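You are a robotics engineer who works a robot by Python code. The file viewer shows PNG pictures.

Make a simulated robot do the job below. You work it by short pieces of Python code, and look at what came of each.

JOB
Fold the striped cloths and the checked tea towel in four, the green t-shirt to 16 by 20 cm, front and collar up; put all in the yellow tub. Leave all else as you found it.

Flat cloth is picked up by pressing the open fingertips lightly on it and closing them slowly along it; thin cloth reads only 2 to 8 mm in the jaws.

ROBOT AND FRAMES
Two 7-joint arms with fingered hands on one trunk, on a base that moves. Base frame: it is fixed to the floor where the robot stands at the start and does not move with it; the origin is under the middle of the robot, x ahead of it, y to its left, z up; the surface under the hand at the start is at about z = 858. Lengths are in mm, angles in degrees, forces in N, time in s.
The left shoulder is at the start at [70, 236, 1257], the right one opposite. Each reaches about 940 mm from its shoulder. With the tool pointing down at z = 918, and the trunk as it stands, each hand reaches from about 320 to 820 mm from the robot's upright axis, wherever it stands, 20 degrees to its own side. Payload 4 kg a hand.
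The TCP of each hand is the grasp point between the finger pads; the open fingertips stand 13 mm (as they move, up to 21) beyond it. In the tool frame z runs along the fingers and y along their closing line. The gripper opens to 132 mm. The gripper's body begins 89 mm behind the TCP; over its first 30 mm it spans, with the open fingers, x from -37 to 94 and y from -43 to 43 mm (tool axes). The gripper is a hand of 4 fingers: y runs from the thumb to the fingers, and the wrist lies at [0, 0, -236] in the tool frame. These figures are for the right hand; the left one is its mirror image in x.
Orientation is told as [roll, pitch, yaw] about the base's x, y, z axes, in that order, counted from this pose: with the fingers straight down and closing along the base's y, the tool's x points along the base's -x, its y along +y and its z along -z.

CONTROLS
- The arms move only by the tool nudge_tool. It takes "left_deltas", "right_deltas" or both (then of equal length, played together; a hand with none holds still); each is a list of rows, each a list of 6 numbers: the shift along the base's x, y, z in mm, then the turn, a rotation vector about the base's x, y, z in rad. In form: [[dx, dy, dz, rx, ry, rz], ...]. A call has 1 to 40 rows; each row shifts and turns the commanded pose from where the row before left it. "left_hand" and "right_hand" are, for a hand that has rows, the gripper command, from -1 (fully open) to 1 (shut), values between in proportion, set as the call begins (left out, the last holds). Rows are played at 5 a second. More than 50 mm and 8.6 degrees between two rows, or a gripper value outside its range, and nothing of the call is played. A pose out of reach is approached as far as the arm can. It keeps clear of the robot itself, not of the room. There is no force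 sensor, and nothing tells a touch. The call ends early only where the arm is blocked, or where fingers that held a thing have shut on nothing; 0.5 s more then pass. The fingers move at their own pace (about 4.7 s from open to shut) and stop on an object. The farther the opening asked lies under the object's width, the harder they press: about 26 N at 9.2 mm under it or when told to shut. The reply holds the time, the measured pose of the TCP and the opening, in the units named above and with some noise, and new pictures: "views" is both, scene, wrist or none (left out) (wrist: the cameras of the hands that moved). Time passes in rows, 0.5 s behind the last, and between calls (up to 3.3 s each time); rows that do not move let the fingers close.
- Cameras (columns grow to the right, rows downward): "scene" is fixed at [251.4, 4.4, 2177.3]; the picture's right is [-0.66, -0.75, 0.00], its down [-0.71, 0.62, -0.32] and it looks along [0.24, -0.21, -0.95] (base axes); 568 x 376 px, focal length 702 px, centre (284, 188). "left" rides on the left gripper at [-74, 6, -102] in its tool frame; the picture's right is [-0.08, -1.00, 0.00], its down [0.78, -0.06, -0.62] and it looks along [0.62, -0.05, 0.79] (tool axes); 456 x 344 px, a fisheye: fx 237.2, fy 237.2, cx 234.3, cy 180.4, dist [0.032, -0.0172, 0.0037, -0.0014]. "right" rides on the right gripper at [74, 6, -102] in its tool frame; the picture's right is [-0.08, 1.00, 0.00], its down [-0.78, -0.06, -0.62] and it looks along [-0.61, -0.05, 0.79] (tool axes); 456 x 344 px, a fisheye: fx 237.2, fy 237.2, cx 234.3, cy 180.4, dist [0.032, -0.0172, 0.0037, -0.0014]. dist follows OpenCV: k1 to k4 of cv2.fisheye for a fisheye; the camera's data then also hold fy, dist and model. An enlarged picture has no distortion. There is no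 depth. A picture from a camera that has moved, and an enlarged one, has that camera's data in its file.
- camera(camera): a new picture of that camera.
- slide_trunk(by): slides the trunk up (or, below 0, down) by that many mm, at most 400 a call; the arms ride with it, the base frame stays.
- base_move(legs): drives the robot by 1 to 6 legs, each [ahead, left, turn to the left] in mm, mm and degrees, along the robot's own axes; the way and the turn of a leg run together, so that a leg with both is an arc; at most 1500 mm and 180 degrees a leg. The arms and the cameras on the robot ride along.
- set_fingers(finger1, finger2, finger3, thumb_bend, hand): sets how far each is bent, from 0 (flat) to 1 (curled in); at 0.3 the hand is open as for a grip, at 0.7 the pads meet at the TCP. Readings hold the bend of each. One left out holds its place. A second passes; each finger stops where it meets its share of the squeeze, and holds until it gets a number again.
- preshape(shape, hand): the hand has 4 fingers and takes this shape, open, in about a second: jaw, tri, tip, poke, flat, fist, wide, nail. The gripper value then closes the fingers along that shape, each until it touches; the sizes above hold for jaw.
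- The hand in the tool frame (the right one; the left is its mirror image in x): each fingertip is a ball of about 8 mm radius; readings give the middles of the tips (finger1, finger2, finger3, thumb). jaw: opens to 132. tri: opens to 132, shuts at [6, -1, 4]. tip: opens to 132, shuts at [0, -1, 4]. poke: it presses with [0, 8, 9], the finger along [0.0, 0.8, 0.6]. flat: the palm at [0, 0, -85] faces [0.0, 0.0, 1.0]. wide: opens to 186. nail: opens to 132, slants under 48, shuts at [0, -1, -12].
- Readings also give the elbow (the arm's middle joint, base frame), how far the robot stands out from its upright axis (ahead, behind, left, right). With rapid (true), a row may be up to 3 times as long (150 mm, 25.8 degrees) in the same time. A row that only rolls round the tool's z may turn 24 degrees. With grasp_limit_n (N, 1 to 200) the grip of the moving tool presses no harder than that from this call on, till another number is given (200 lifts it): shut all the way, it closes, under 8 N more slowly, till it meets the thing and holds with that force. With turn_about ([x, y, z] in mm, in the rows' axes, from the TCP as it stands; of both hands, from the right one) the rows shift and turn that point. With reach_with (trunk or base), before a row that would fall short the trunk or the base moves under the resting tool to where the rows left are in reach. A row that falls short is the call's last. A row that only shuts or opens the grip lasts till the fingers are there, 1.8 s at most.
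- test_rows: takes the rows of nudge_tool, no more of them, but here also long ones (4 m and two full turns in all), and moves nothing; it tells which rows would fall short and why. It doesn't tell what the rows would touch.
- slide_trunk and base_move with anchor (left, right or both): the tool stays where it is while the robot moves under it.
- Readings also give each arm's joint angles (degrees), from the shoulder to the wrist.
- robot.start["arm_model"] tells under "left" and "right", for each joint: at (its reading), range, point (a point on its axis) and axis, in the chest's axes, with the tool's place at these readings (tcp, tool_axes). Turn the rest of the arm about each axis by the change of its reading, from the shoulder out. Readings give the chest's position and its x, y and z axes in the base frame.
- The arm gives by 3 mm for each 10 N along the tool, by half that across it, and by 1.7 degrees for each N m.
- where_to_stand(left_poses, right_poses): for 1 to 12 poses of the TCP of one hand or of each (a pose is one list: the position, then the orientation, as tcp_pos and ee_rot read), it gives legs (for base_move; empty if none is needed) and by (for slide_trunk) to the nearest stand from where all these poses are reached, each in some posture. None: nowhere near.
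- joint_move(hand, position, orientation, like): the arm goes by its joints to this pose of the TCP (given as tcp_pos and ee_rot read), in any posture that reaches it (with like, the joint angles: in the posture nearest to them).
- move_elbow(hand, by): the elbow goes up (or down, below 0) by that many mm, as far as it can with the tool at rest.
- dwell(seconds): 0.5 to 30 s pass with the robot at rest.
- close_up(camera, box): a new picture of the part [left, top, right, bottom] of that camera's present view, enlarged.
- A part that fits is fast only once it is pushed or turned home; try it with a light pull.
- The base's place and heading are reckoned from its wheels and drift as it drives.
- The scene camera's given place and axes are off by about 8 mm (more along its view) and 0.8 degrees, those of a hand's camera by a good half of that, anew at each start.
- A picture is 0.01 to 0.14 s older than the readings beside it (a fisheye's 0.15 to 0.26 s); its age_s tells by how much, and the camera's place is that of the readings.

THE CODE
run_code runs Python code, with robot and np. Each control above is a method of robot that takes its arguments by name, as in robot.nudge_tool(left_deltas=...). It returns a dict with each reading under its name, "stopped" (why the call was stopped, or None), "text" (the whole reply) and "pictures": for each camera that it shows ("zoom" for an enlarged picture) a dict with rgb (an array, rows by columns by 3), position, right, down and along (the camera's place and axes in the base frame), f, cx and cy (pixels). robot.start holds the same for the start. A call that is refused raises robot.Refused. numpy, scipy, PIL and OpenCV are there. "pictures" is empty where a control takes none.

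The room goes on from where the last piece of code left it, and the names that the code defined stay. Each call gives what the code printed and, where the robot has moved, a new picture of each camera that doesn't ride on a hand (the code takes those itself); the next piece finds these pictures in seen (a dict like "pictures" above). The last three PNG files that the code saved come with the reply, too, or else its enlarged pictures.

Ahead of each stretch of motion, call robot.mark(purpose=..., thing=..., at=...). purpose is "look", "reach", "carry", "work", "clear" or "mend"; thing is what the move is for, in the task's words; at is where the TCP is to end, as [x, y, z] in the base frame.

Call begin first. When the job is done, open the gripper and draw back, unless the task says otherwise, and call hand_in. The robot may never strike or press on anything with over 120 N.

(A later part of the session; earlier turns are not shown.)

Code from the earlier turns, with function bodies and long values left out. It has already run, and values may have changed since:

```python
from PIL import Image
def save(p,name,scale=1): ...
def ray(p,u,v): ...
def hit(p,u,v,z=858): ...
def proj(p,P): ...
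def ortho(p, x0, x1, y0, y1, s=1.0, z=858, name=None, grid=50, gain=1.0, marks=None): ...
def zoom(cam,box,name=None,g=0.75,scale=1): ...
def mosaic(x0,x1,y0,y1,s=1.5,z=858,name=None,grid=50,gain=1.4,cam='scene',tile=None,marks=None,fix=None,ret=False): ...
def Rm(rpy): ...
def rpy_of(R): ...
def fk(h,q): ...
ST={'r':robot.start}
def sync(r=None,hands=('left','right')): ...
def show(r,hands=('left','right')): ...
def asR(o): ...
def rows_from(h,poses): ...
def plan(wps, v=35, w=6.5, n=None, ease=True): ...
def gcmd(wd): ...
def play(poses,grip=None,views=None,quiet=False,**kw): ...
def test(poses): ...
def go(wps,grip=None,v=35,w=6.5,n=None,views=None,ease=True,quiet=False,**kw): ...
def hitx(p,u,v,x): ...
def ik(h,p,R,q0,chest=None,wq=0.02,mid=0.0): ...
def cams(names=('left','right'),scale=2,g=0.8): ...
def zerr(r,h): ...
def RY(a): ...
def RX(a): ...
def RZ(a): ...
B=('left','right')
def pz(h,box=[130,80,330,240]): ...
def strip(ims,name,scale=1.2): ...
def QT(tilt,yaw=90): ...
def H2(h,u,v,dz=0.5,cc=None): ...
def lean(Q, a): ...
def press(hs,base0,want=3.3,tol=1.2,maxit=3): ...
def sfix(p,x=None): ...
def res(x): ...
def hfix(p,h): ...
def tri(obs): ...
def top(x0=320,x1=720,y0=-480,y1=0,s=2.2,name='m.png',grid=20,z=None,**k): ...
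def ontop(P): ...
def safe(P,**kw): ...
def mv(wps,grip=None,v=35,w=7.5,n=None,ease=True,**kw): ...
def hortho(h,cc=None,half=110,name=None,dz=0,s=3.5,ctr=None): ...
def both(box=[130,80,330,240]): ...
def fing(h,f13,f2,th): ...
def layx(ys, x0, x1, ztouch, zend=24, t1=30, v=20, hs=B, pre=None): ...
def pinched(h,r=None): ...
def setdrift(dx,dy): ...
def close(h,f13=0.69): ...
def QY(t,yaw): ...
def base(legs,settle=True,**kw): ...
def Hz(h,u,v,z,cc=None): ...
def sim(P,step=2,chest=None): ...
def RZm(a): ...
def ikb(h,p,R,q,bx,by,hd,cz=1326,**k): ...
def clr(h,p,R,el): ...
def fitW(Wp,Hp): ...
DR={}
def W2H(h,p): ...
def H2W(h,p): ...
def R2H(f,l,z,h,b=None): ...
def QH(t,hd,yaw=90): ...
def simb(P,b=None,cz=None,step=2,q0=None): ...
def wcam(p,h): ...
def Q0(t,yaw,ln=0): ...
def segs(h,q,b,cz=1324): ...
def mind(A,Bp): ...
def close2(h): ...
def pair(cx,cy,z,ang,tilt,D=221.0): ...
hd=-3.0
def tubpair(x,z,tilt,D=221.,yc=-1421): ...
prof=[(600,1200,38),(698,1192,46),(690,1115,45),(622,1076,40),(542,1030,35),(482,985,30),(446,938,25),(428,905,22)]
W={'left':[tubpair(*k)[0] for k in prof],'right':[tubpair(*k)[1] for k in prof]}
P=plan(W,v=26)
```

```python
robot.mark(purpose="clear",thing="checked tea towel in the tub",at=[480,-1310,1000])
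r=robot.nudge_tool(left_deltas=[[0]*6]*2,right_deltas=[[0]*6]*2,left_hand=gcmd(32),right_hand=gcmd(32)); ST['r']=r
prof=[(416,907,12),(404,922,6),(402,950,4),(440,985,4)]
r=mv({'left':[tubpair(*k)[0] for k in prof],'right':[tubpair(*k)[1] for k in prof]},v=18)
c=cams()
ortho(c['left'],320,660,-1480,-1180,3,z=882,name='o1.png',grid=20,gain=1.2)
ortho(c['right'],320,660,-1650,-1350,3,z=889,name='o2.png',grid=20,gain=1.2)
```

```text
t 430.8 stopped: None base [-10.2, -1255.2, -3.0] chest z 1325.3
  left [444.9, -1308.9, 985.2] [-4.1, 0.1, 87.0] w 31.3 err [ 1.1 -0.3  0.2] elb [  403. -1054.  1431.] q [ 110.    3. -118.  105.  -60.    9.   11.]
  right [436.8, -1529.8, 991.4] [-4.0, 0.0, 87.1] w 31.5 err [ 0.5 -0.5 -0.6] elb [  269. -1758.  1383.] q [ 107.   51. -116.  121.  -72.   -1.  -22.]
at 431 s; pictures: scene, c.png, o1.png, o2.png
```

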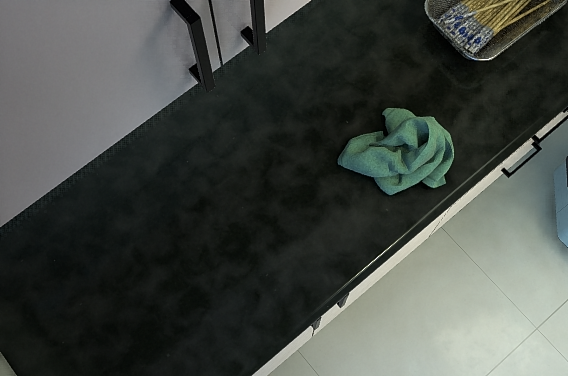

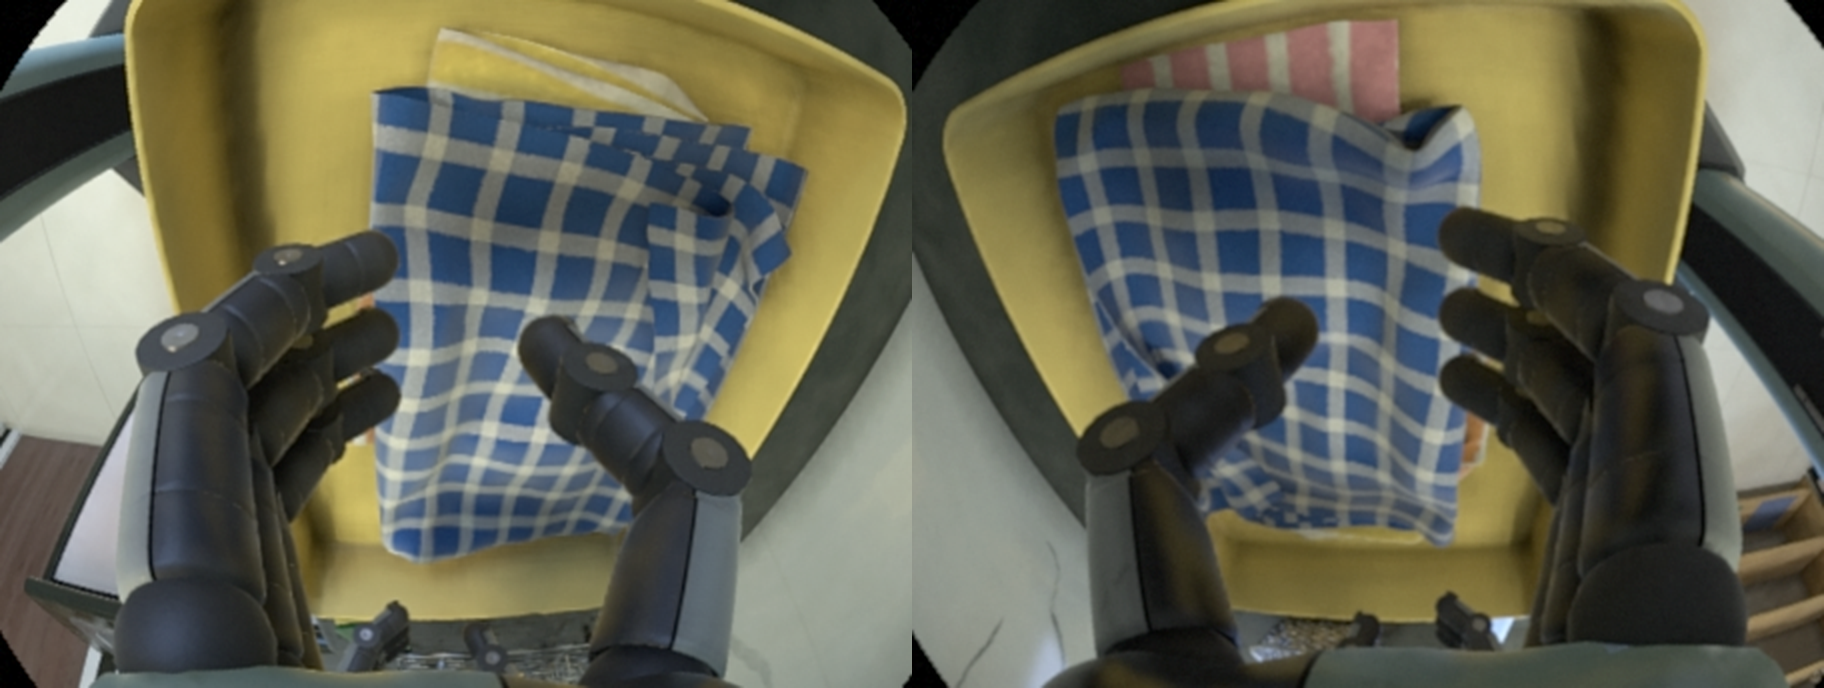

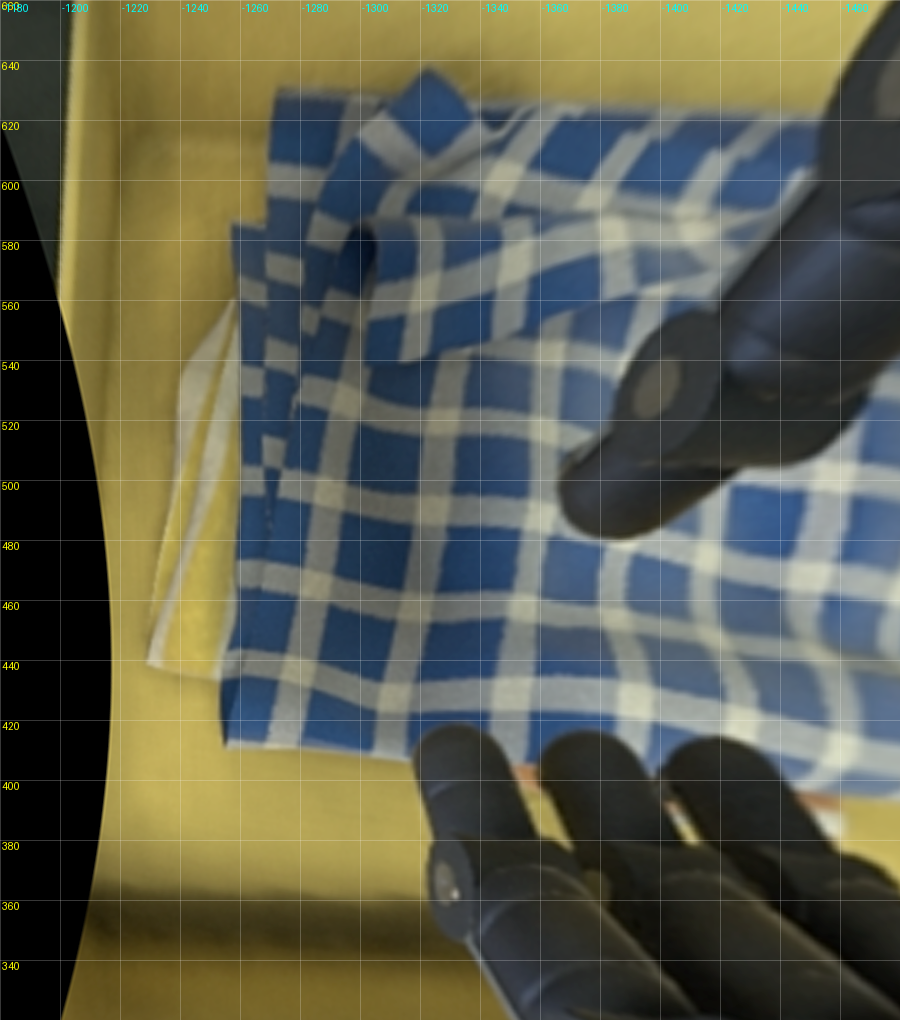

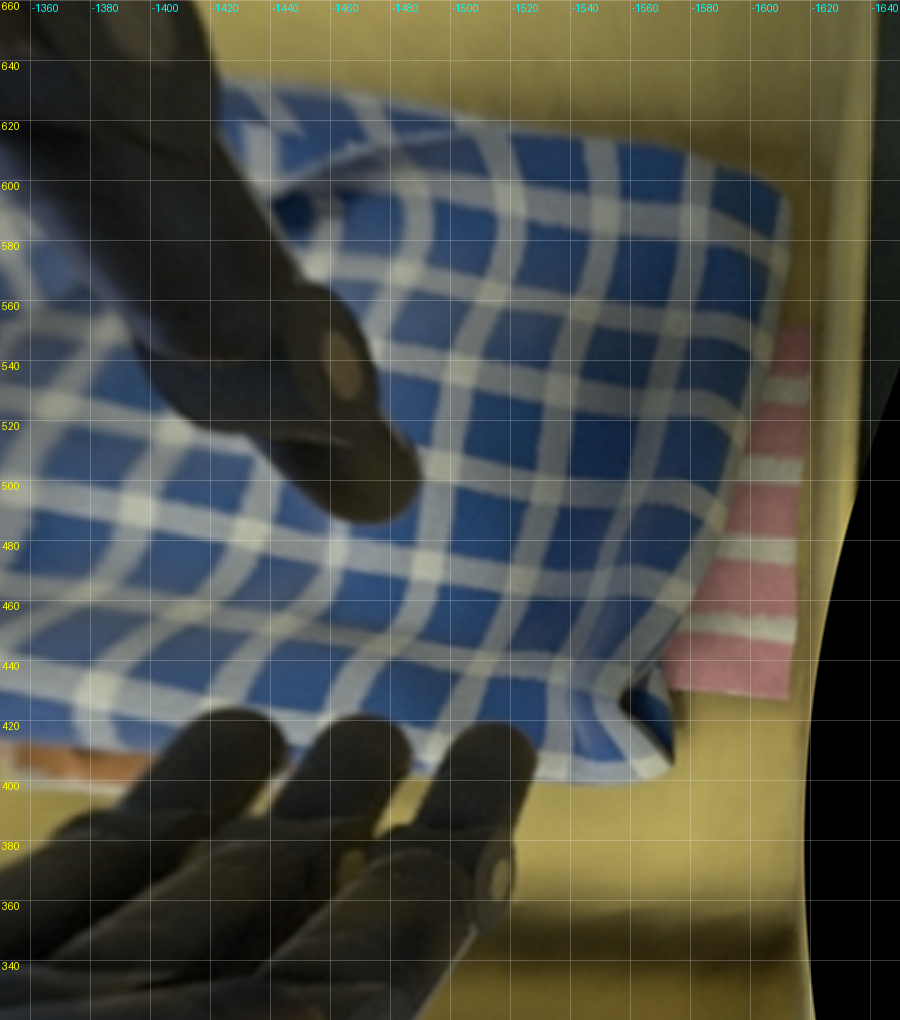

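```python
z=zoom('left',[270,50,420,200],'z.png',scale=2,g=0.7)
z2=zoom('right',[95,190,245,290],'z2.png',scale=2,g=0.7)
print(z['rgb'].shape,z2['rgb'].shape)
```

```text
(456, 456, 3) (456, 456, 3)
at 431 s; pictures: z.png, z2.png
```

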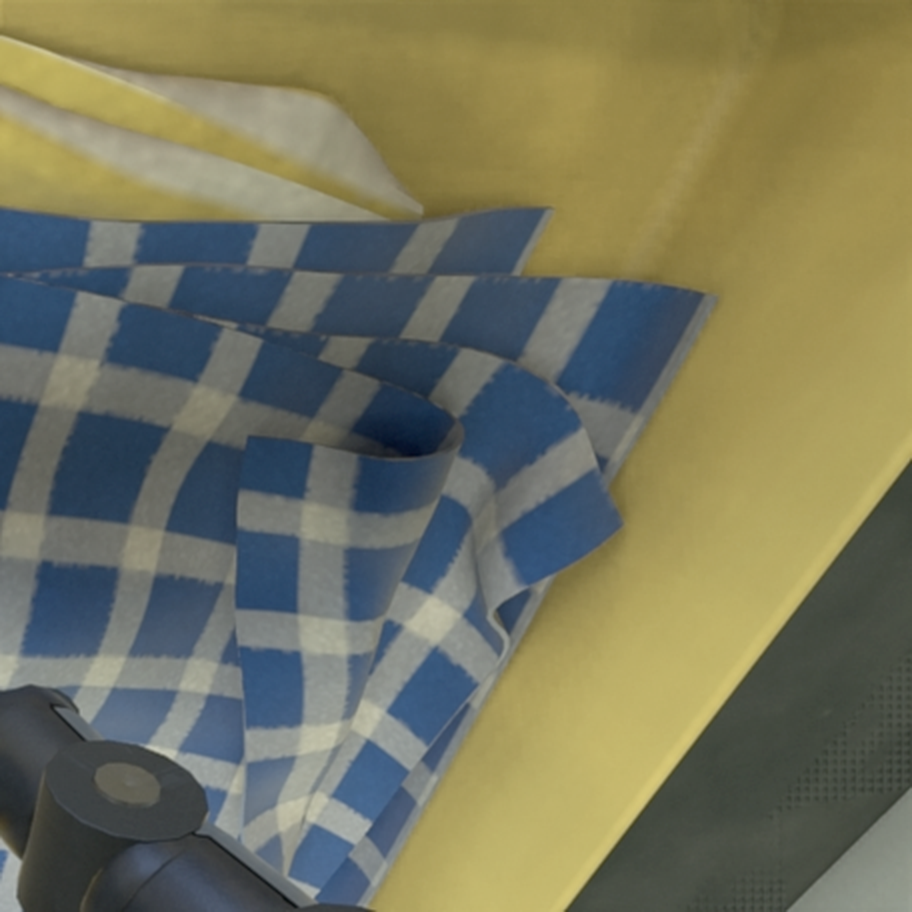

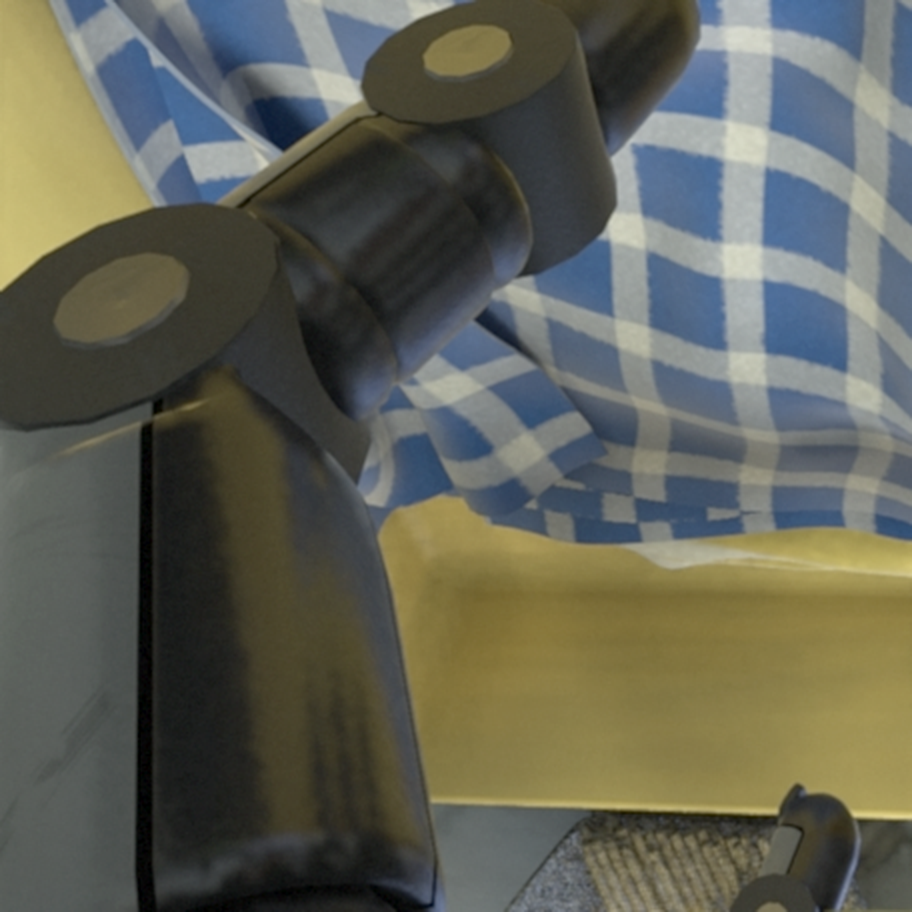

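```python
zr=dict(z2); zr['position']=np.array(z2['position'])-[6,0,7]
print('flap corner',tri([(z,247/2,436/2),(zr,606/2,452/2)]))
print('flap crossing',tri([(z,328/2,520/2),(zr,530/2,462/2)]))
print('surface crossing',tri([(z,143/2,548/2),(zr,648/2,425/2)]),tri([(z,143/2,548/2),(zr,645/2,385/2)]))
```

```text
flap corner (array([  543.9, -1304.7,   872.6]), [0.7, 0.7])
flap crossing (array([  560.8, -1319.2,   886.3]), [0.3, 0.3])
surface crossing (array([  522.5, -1328.8,   880.7]), [1.3, 1.3]) (array([  525.6, -1333.2,   870.4]), [0.2, 0.2])
at 431 s; pictures: none, as the robot has not moved
```

```python
robot.mark(purpose="mend",thing="checked tea towel: turn its corner back out",at=[620,-1340,900])
r=robot.set_fingers(finger1=.62,finger2=.62,finger3=.62,thumb_bend=0.0,hand='left'); ST['r']=r
Q=QH(35,hd)
r=mv({'left':[([490,-1325,960],QH(22,hd)),([524,-1333,915],Q),([530,-1334,898],Q)]},v=20)
print(r['left_fingertips'])
R=Rm(r['left_ee_rot']); print(np.round([np.array(r['left_tcp_pos'])+R@np.array(f) for f in r['left_fingertips']]))
c=cams(('left',))
```

```text
t 434.3 stopped: None base [-10.2, -1255.2, -3.0] chest z 1322.3
  left [531.2, -1333.4, 898.0] [-34.9, 0.3, 87.0] w 106.7 err [1.2 0.6 0. ] elb [  411. -1105.  1336.] q [  95.   -6. -125.   97.  -61.  -33.   14.]
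[[-22.6, 21.1, 5.1], [0.3, 20.4, 4.6], [23.6, 20.8, 4.0], [0.2, -97.0, -10.1]]
[[  518. -1310.   882.]
 [  517. -1333.   883.]
 [  515. -1356.   883.]
 [  605. -1337.   962.]]
at 434 s; pictures: scene, c.png
```

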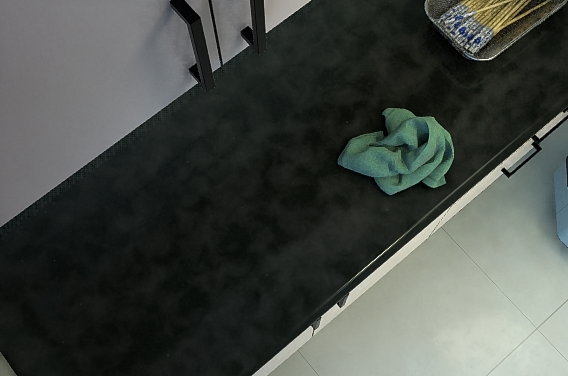

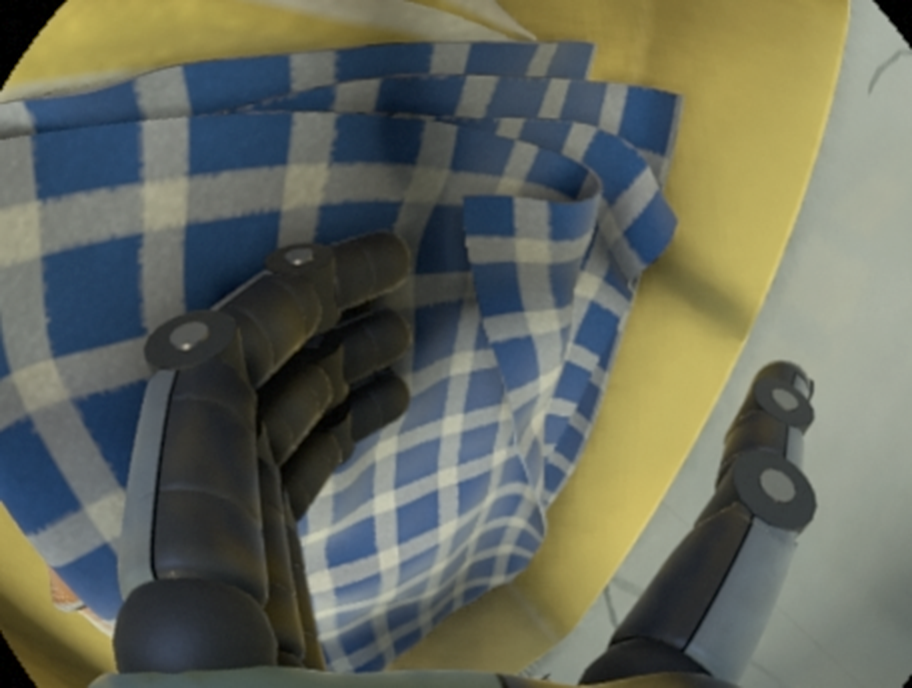

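```python
r=mv({'left':[([575,-1332,897.5],None),([606,-1332,900],None)]},v=13)
c=cams(('left',))
```

```text
t 436.4 stopped: None base [-10.2, -1255.2, -3.0] chest z 1322.6
  left [607.3, -1331.6, 899.7] [-34.8, 0.3, 87.0] w 107.5 err [ 1.3  0.4 -0.3] elb [  414. -1092.  1334.] q [  95.   -4. -126.   85.  -53.  -27.   -0.]
at 437 s; pictures: scene, c.png
```

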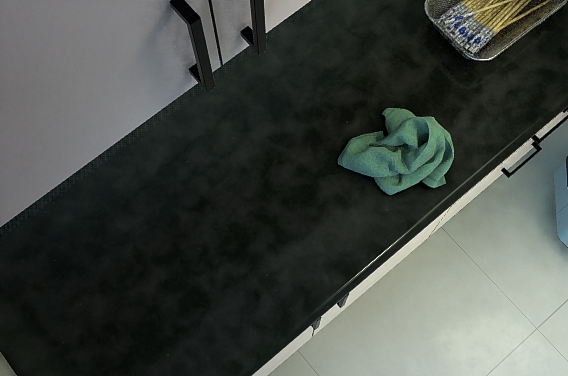

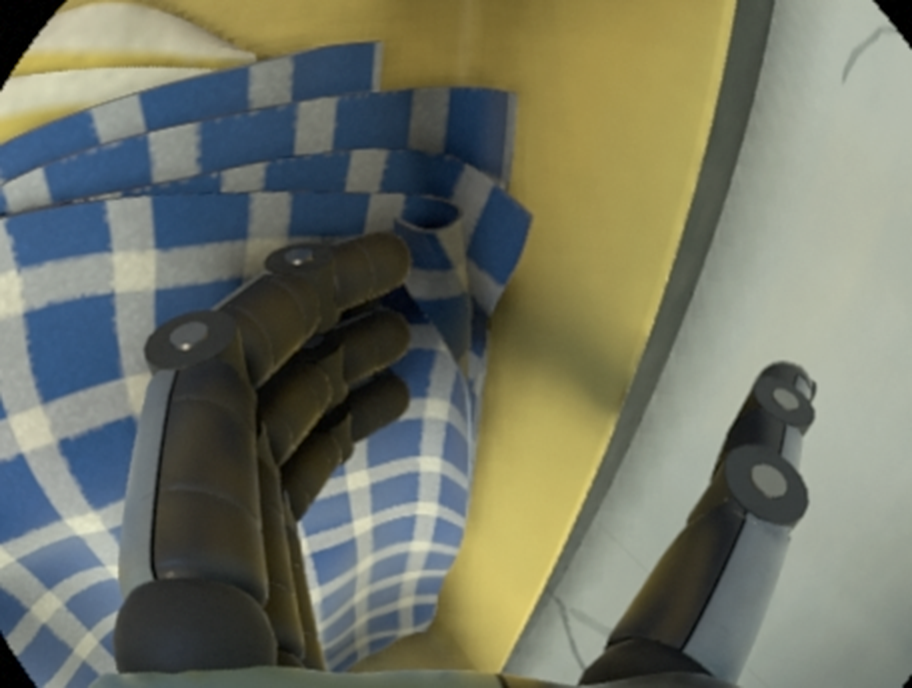

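```python
r=mv({'left':[([616,-1332,904],None),([620,-1332,918],None),([612,-1330,950],None),([520,-1315,1010],QH(14,hd))]},v=18)
c=cams()
```

```text
t 439.2 stopped: None base [-10.2, -1255.2, -2.9] chest z 1329.7
  left [520.8, -1315.2, 1010.7] [-14.3, -0.1, 86.8] w 108.1 err [ 0.8 -0.2  0.7] elb [  408. -1048.  1419.] q [ 107.    4. -113.   97.  -67.   -0.    3.]
at 439 s; pictures: scene, c.png
```

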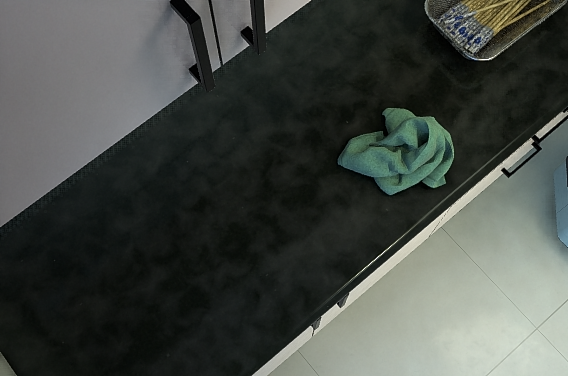

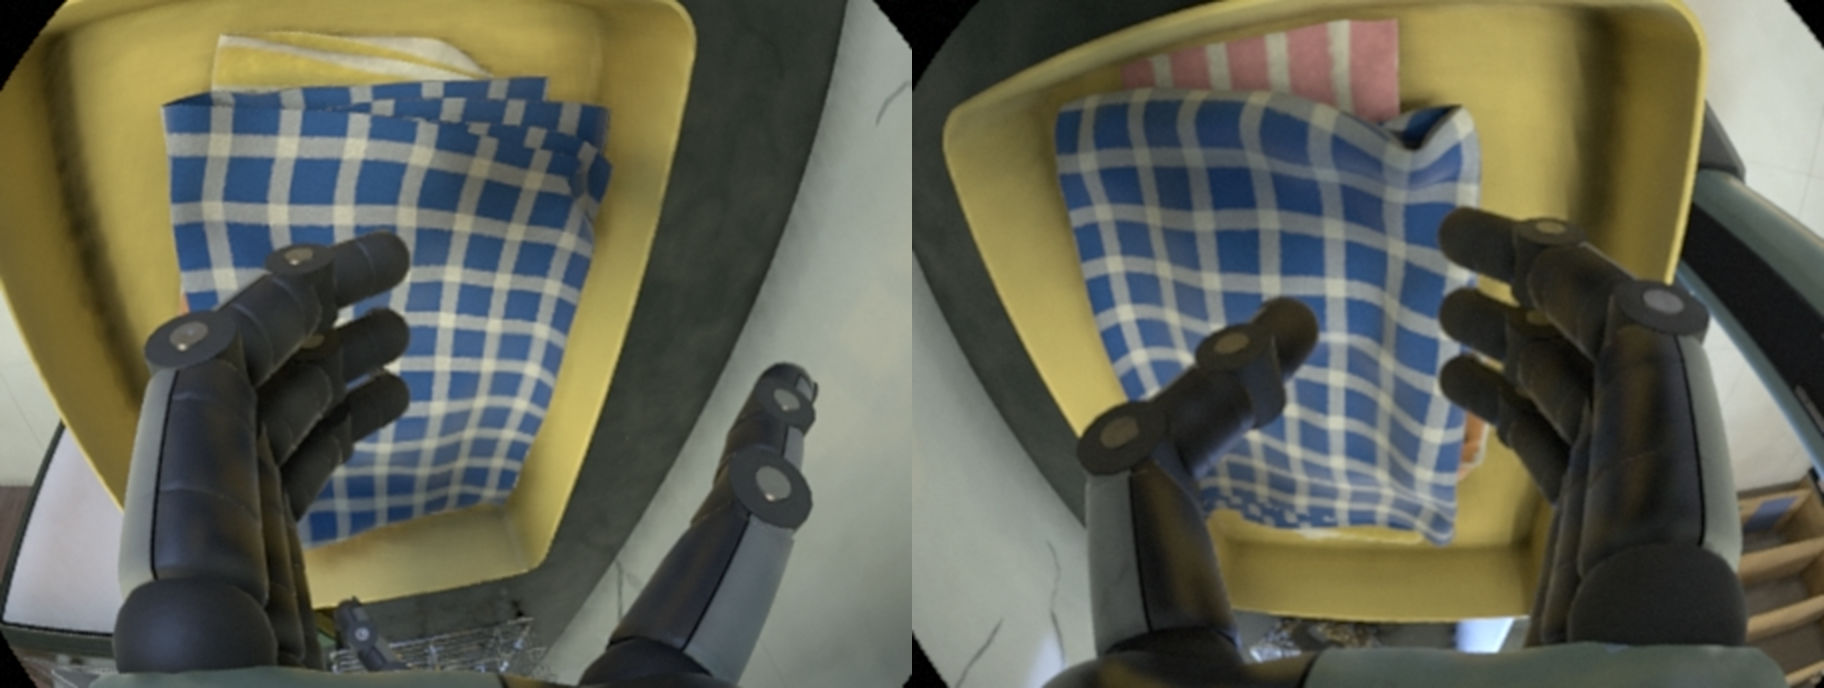

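```python
robot.mark(purpose="reach",thing="green t-shirt",at=[480,-520,950])
r=mv({'left':[(R2H(480,130,1020,'left'),QH(3,hd))],'right':[(R2H(480,-150,1020,'right'),QH(3,hd))]},grip={'left':60,'right':60},v=40)
r=base([[0,752,0]])
c=cams()
```

```text
t 440.9 stopped: None base [-10.2, -1255.2, -3.0] chest z 1329.3
  left [476.7, -1149.1, 1019.8] [-2.9, 0.0, 87.1] w 62.4 err [ 0.9  0.6 -0.2] elb [ 378. -891. 1429.] q [ 111.   30. -116.  115.  -69.    7.   -7.]
  right [462.3, -1429.0, 1026.3] [-3.2, 0.0, 87.1] w 59.2 err [ 0.7  0.3 -0.7] elb [  330. -1676.  1422.] q [ 110.   33. -113.  116.  -71.    6.   -9.]
t 445.2 stopped: None base [27.0, -513.6, -3.6] chest z 1329.0
  left [518.0, -415.8, 1020.0] [-2.9, -0.1, 86.4] w 60.7 err [0. 0. 0.] elb [ 423. -156. 1429.] q [ 111.   30. -116.  115.  -69.    7.   -7.]
  right [500.2, -695.5, 1026.1] [-2.9, 0.1, 86.3] w 59.2 err [0. 0. 0.] elb [ 366. -939. 1422.] q [ 110.   33. -113.  116.  -72.    7.   -9.]
at 445 s; pictures: scene, c.png
```

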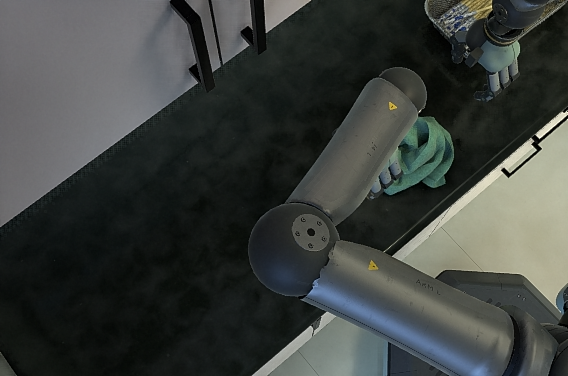

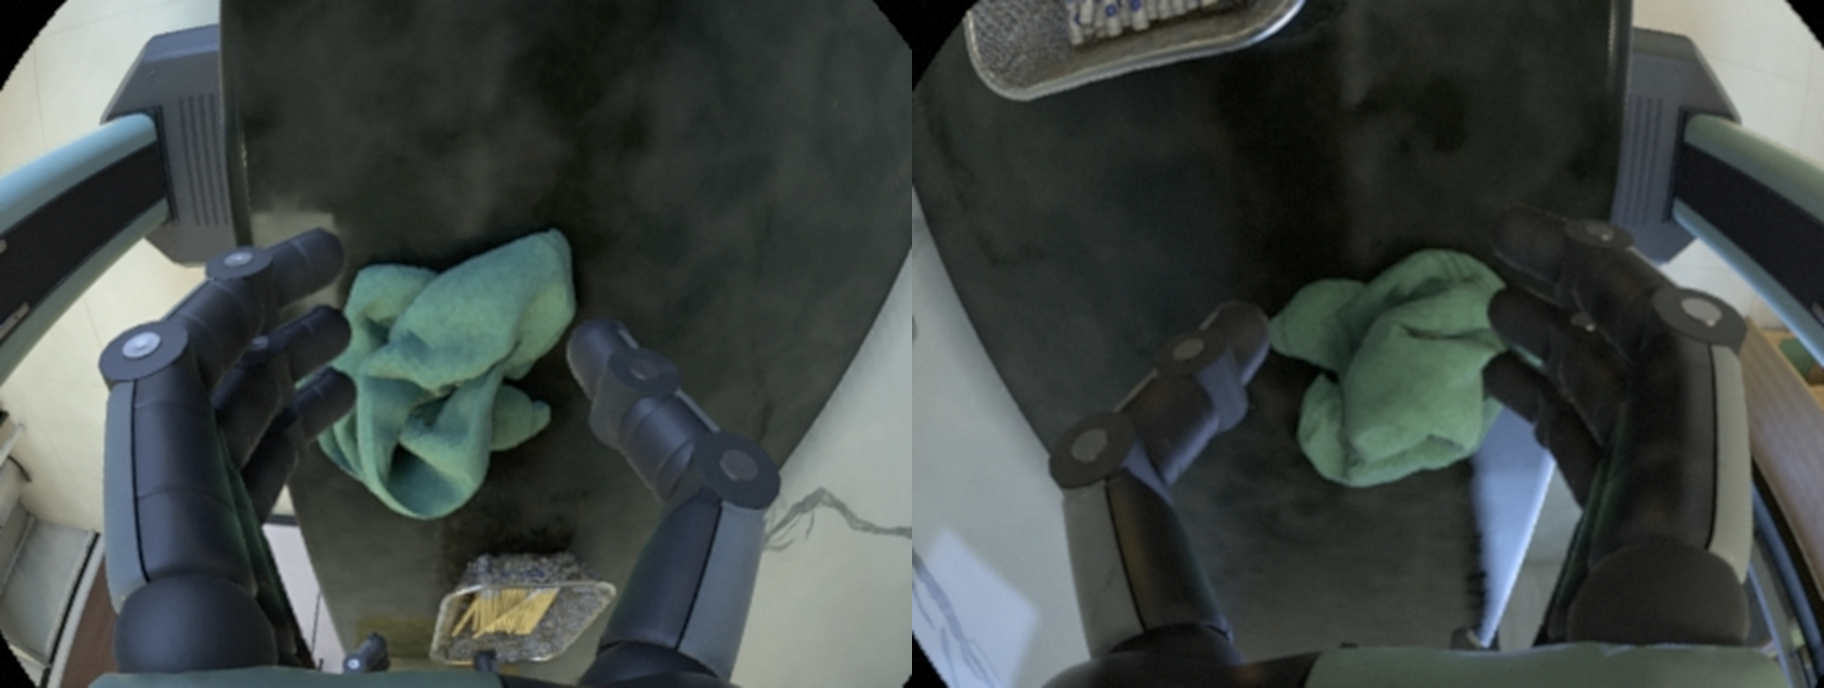

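```python
def enh(z,scale=2.5,lo=1,hi=99.5):
    a=z['rgb'].astype(float); m=(a[...,1]>a[...,0]*1.12)&(a[...,1]>25)
    g=a.mean(2); l,h_=np.percentile(g[m],[lo,hi]) if m.sum()>100 else (0,255)
    o=np.clip((a-l*0.6)/(h_*1.2-l*0.6),0,1)**0.85
    im=Image.fromarray((o*255).astype(np.uint8))
    return im.resize((int(im.width*scale),int(im.height*scale)),Image.LANCZOS)
zl=zoom('left',[145,108,300,265]); enh(zl).save('z.png')
zr=zoom('right',[172,115,315,250]); enh(zr).save('z2.png')
```

```text
at 445 s; pictures: z.png, z2.png
```

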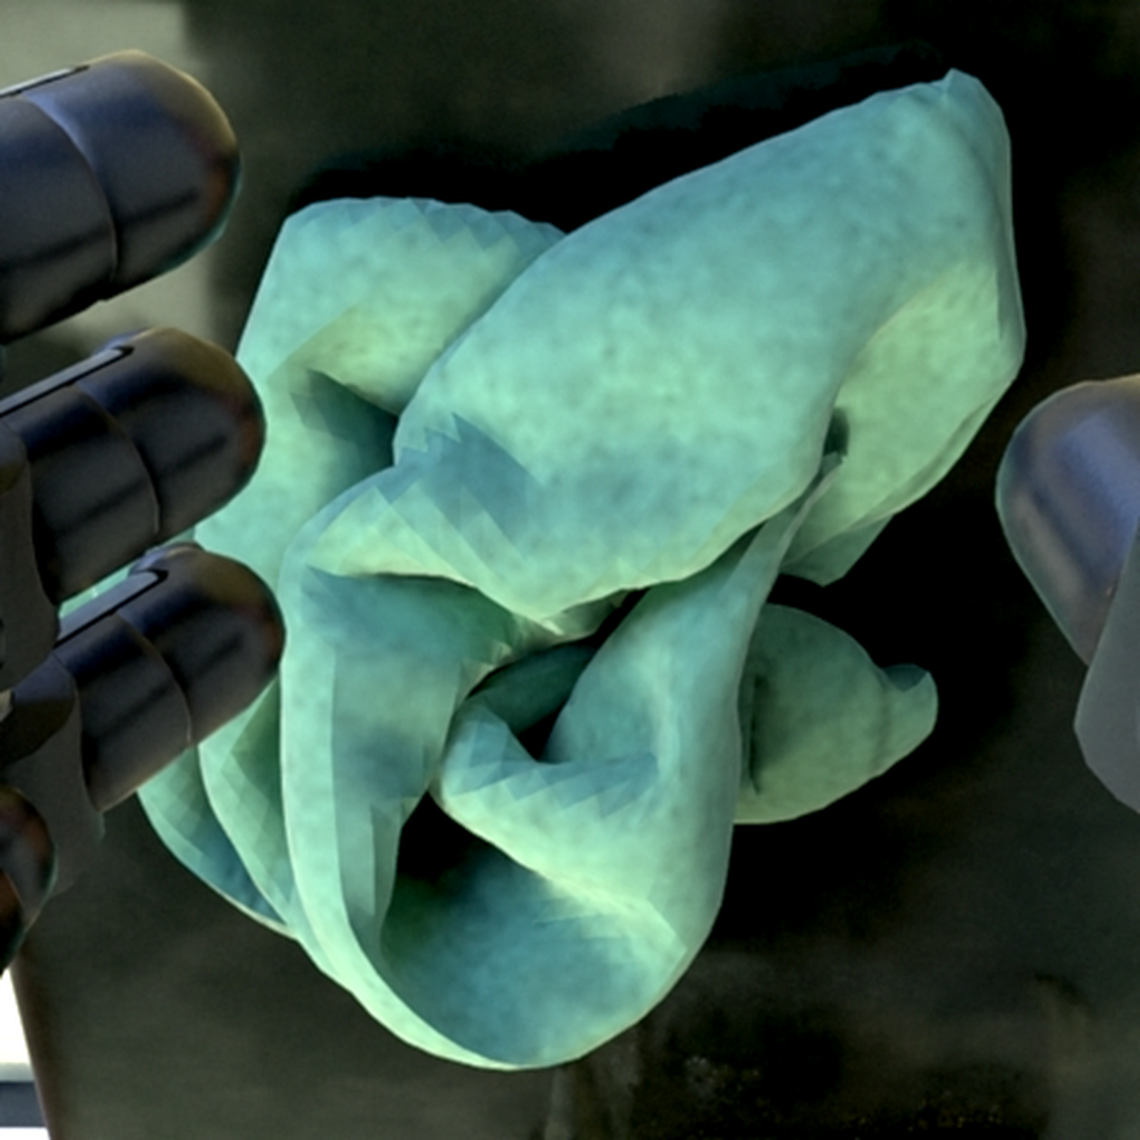

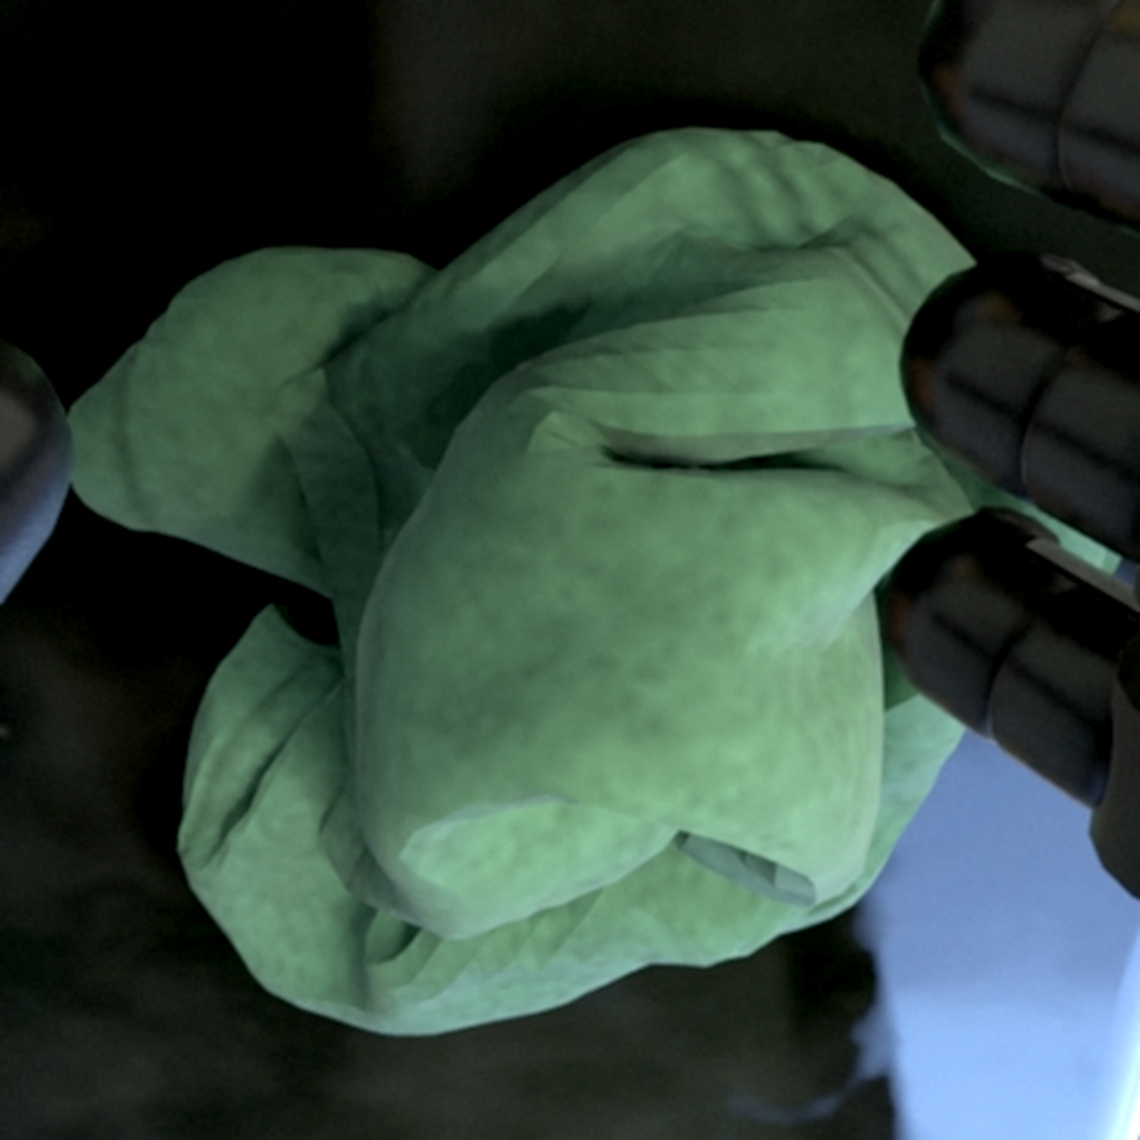

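```python
a=zoom('right',[245,115,310,165]); b=zoom('right',[172,135,232,190]); d=zoom('right',[190,180,240,245]); e=zoom('left',[240,110,295,200])
ims=[enh(z,1.9) for z in (a,b,d,e)]
I=Image.new('RGB',(ims[0].width*2,ims[0].height*2))
for i,im in enumerate(ims): I.paste(im,((i%2)*im.width,(i//2)*im.height))
I.save('z.png')
s=zoom('scene',[395,105,465,200]); enh(s,2.6).save('z2.png')
```

```text
at 445 s; pictures: z.png, z2.png
```

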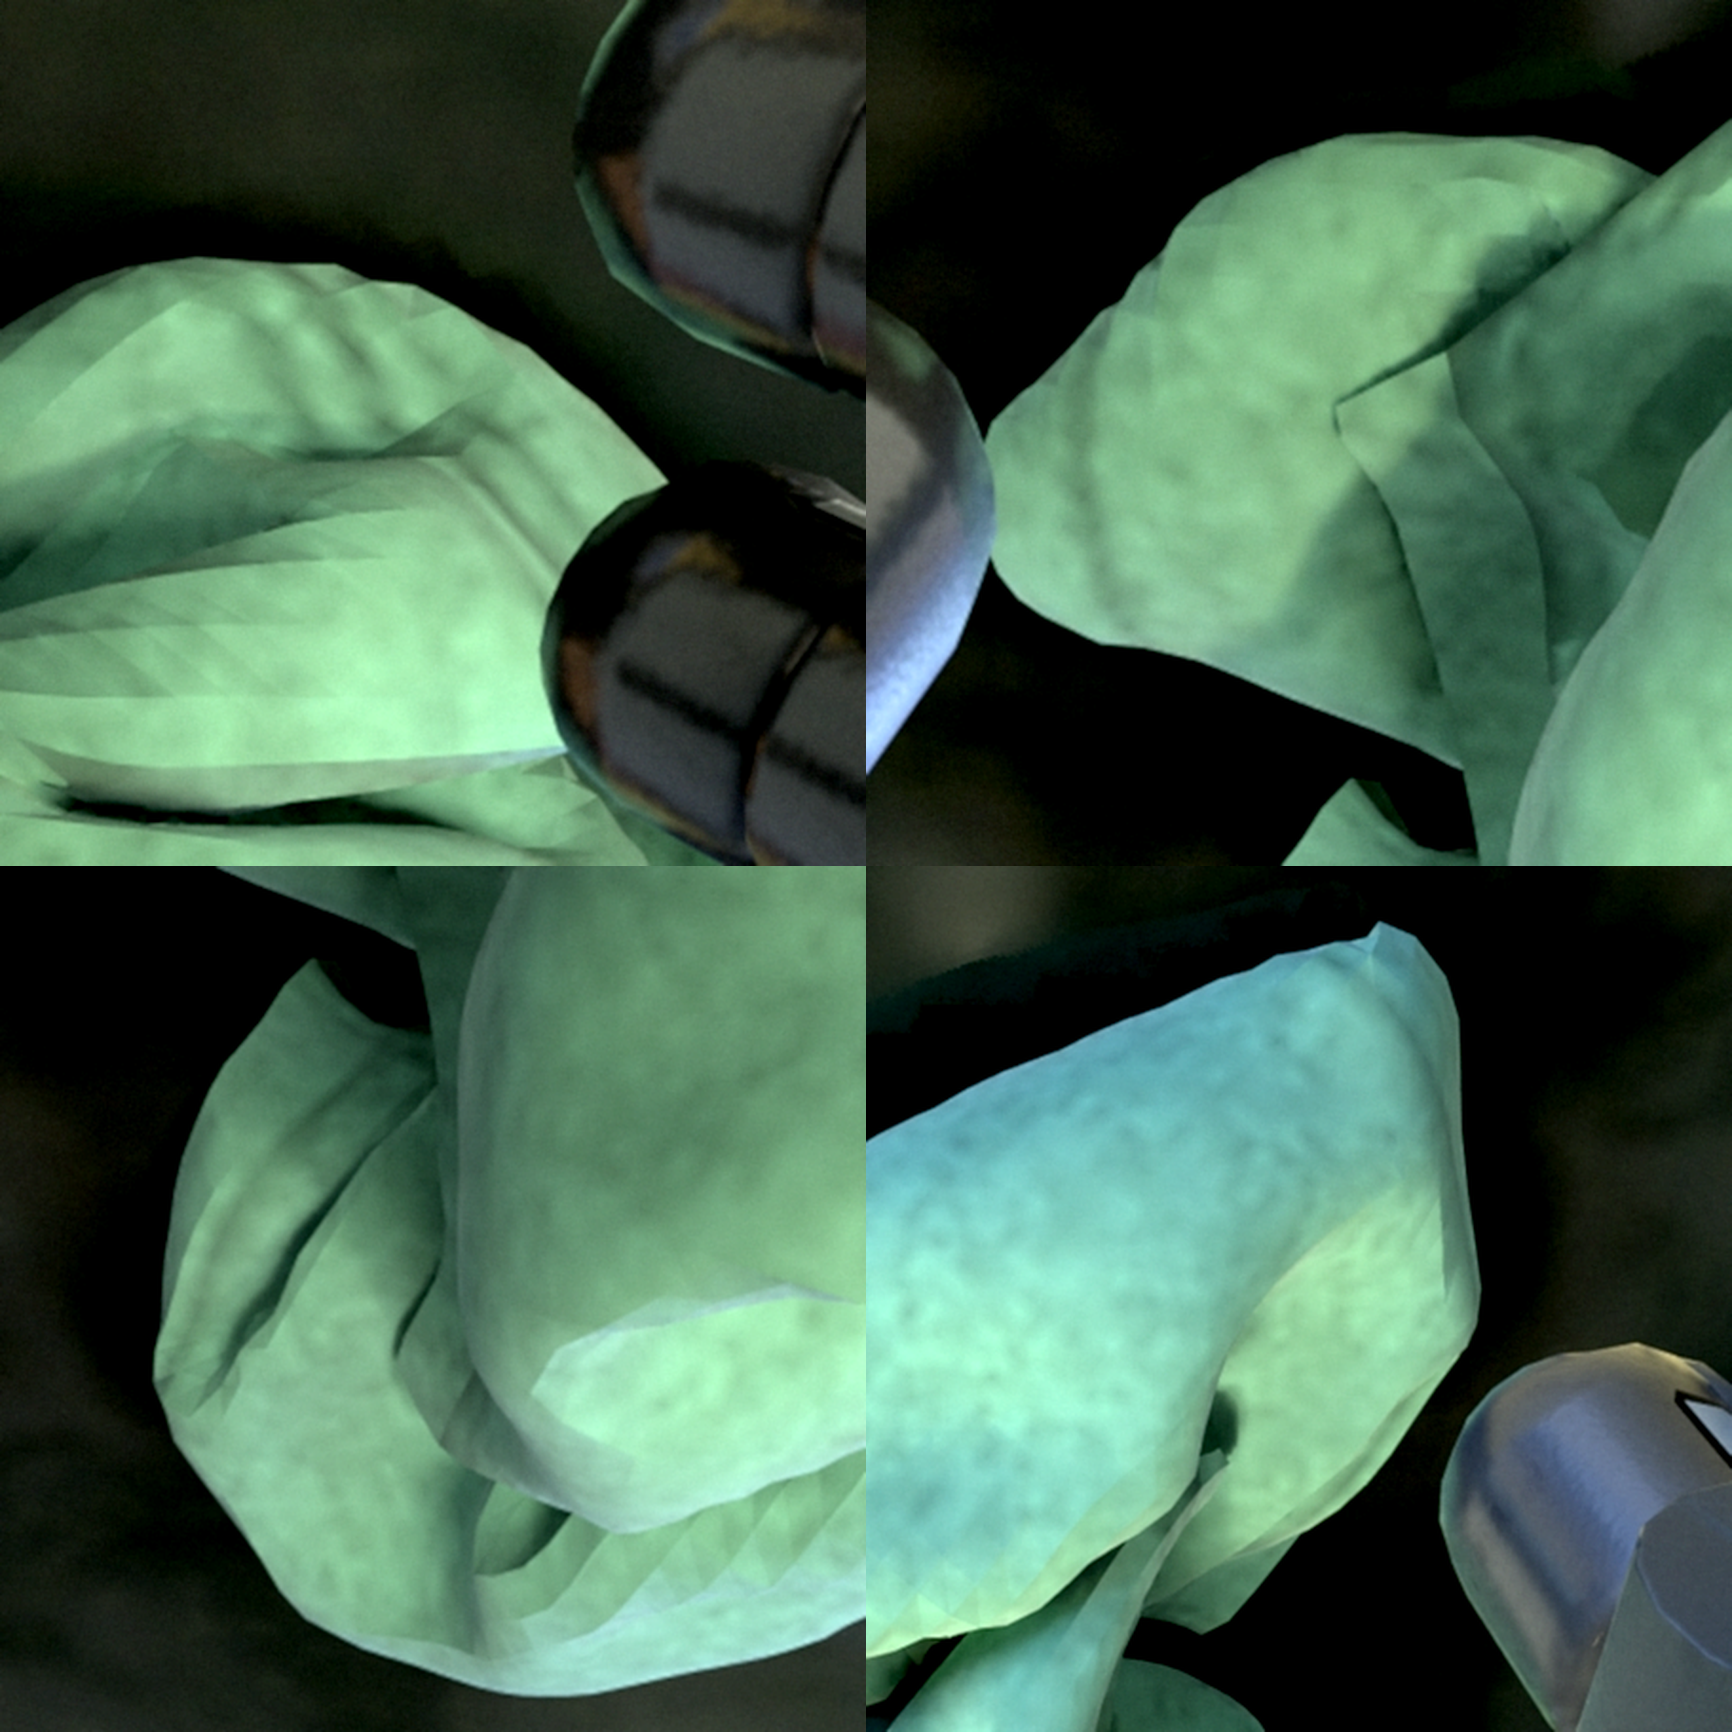

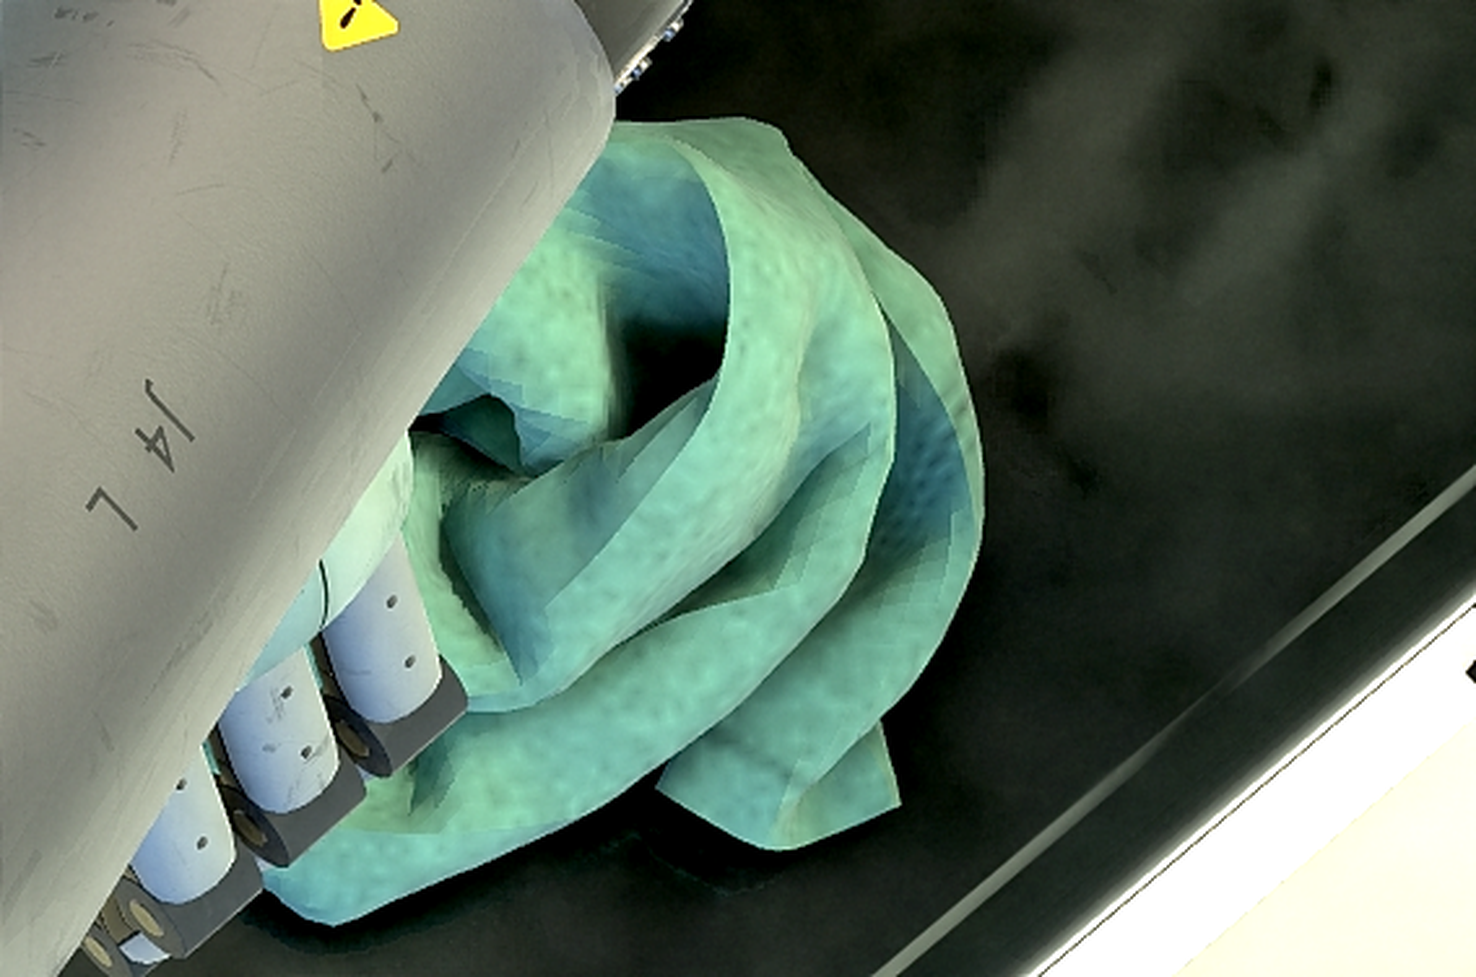

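```python
zr2=dict(zr); zr2['position']=np.array(zr['position'])-[4,0,7]
F={'corner2':((825,583),(272,603)),'blade':((835,458),(370,965)),'hem kink':((1022,360),(182,840)),'far tip':((936,705),(70,450)),'top':((530,1068),(500,800))}
for k,(a,b) in F.items(): print(k,tri([(zl,a[0]/2.5,a[1]/2.5),(zr2,b[0]/2.5,b[1]/2.5)]))
for z in (860,880,900): print(z,'tip',np.round(hit(zl,950/2.5,70/2.5,z)),'near-left lobe',np.round(hit(zl,290/2.5,215/2.5,z)))
print('edge',H2('left',222,20),H2('left',232,220),H2('left',340,640),H2('right',1630,20),H2('right',1615,220))
print('wall',H2('left',911,260),H2('left',780,470),H2('right',930,230),H2('right',1050,470))
```

```text
corner2 (array([ 564. , -561.4,  864. ]), [1.1, 1.1])
blade (array([ 554.2, -500.4,  901.8]), [0.6, 0.6])
hem kink (array([ 596.2, -503. ,  868.1]), [0.6, 0.6])
far tip (array([ 592.7, -599.7,  863.5]), [1.1, 1.1])
top (array([ 505.8, -598.1,  955.4]), [6.2, 6.2])
860 tip [ 576. -449.  860.] near-left lobe [ 460. -475.  860.]
880 tip [ 571. -440.  880.] near-left lobe [ 464. -465.  880.]
900 tip [ 566. -432.  900.] near-left lobe [ 468. -454.  900.]
edge [ 395.2 -316.7  859. ] [ 382.6 -435.   859. ] [  321.4 -1132.1   859. ] [ 363.7 -777.6  866. ] [ 369.6 -658.4  866. ]
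wall [ 914.3 -445.5  859. ] [ 882.  -713.7  859. ] [ 888.  -744.7  866. ] [ 935.2 -444.3  866. ]
at 445 s; pictures: none, as the robot has not moved
```

```python
def setW(th,w,hp):
    a=np.radians(th); R2=np.array([[np.cos(a),-np.sin(a)],[np.sin(a),np.cos(a)]])
    DR.update(th=th,R=R2,t=np.array(hp,float)-R2@np.array(w,float))
setW(-3.6,(566,-535.5),(578.5,-580.5)); hd=-3.6
print(W2H('left',[400,-505,875]))
robot.mark(purpose="reach",thing="green t-shirt, both cuffs",at=[412,-545,880])
W={'left':[([450,-480,985],QH(12,hd)),([412,-530,945],QH(20,hd))],'right':[([560,-650,1010],QH(0,hd,135)),([590,-606,965],QH(0,hd,180))]}
P=plan(W,v=28,w=8); test(P); qq=simb(P,step=30)
print(mind(segs('left',qq['left'],[27,-513.6,-3.6]),segs('right',qq['right'],[27,-513.6,-3.6])))
```

```text
[ 414.74267393 -539.63695854  875.        ]
every row is in reach
left [ 412 -530  945] [ 101    1 -117  125  -72  -23   33] 0.0 elbW [ 423 -290 1379] wtopW [ 283 -495 1255]
right [ 590 -606  965] [ 107    8 -128   84  -56   20 -103] 0.0 elbW [ 415 -759 1405] wtopW [ 577 -560 1288]
195
at 445 s; pictures: scene
```

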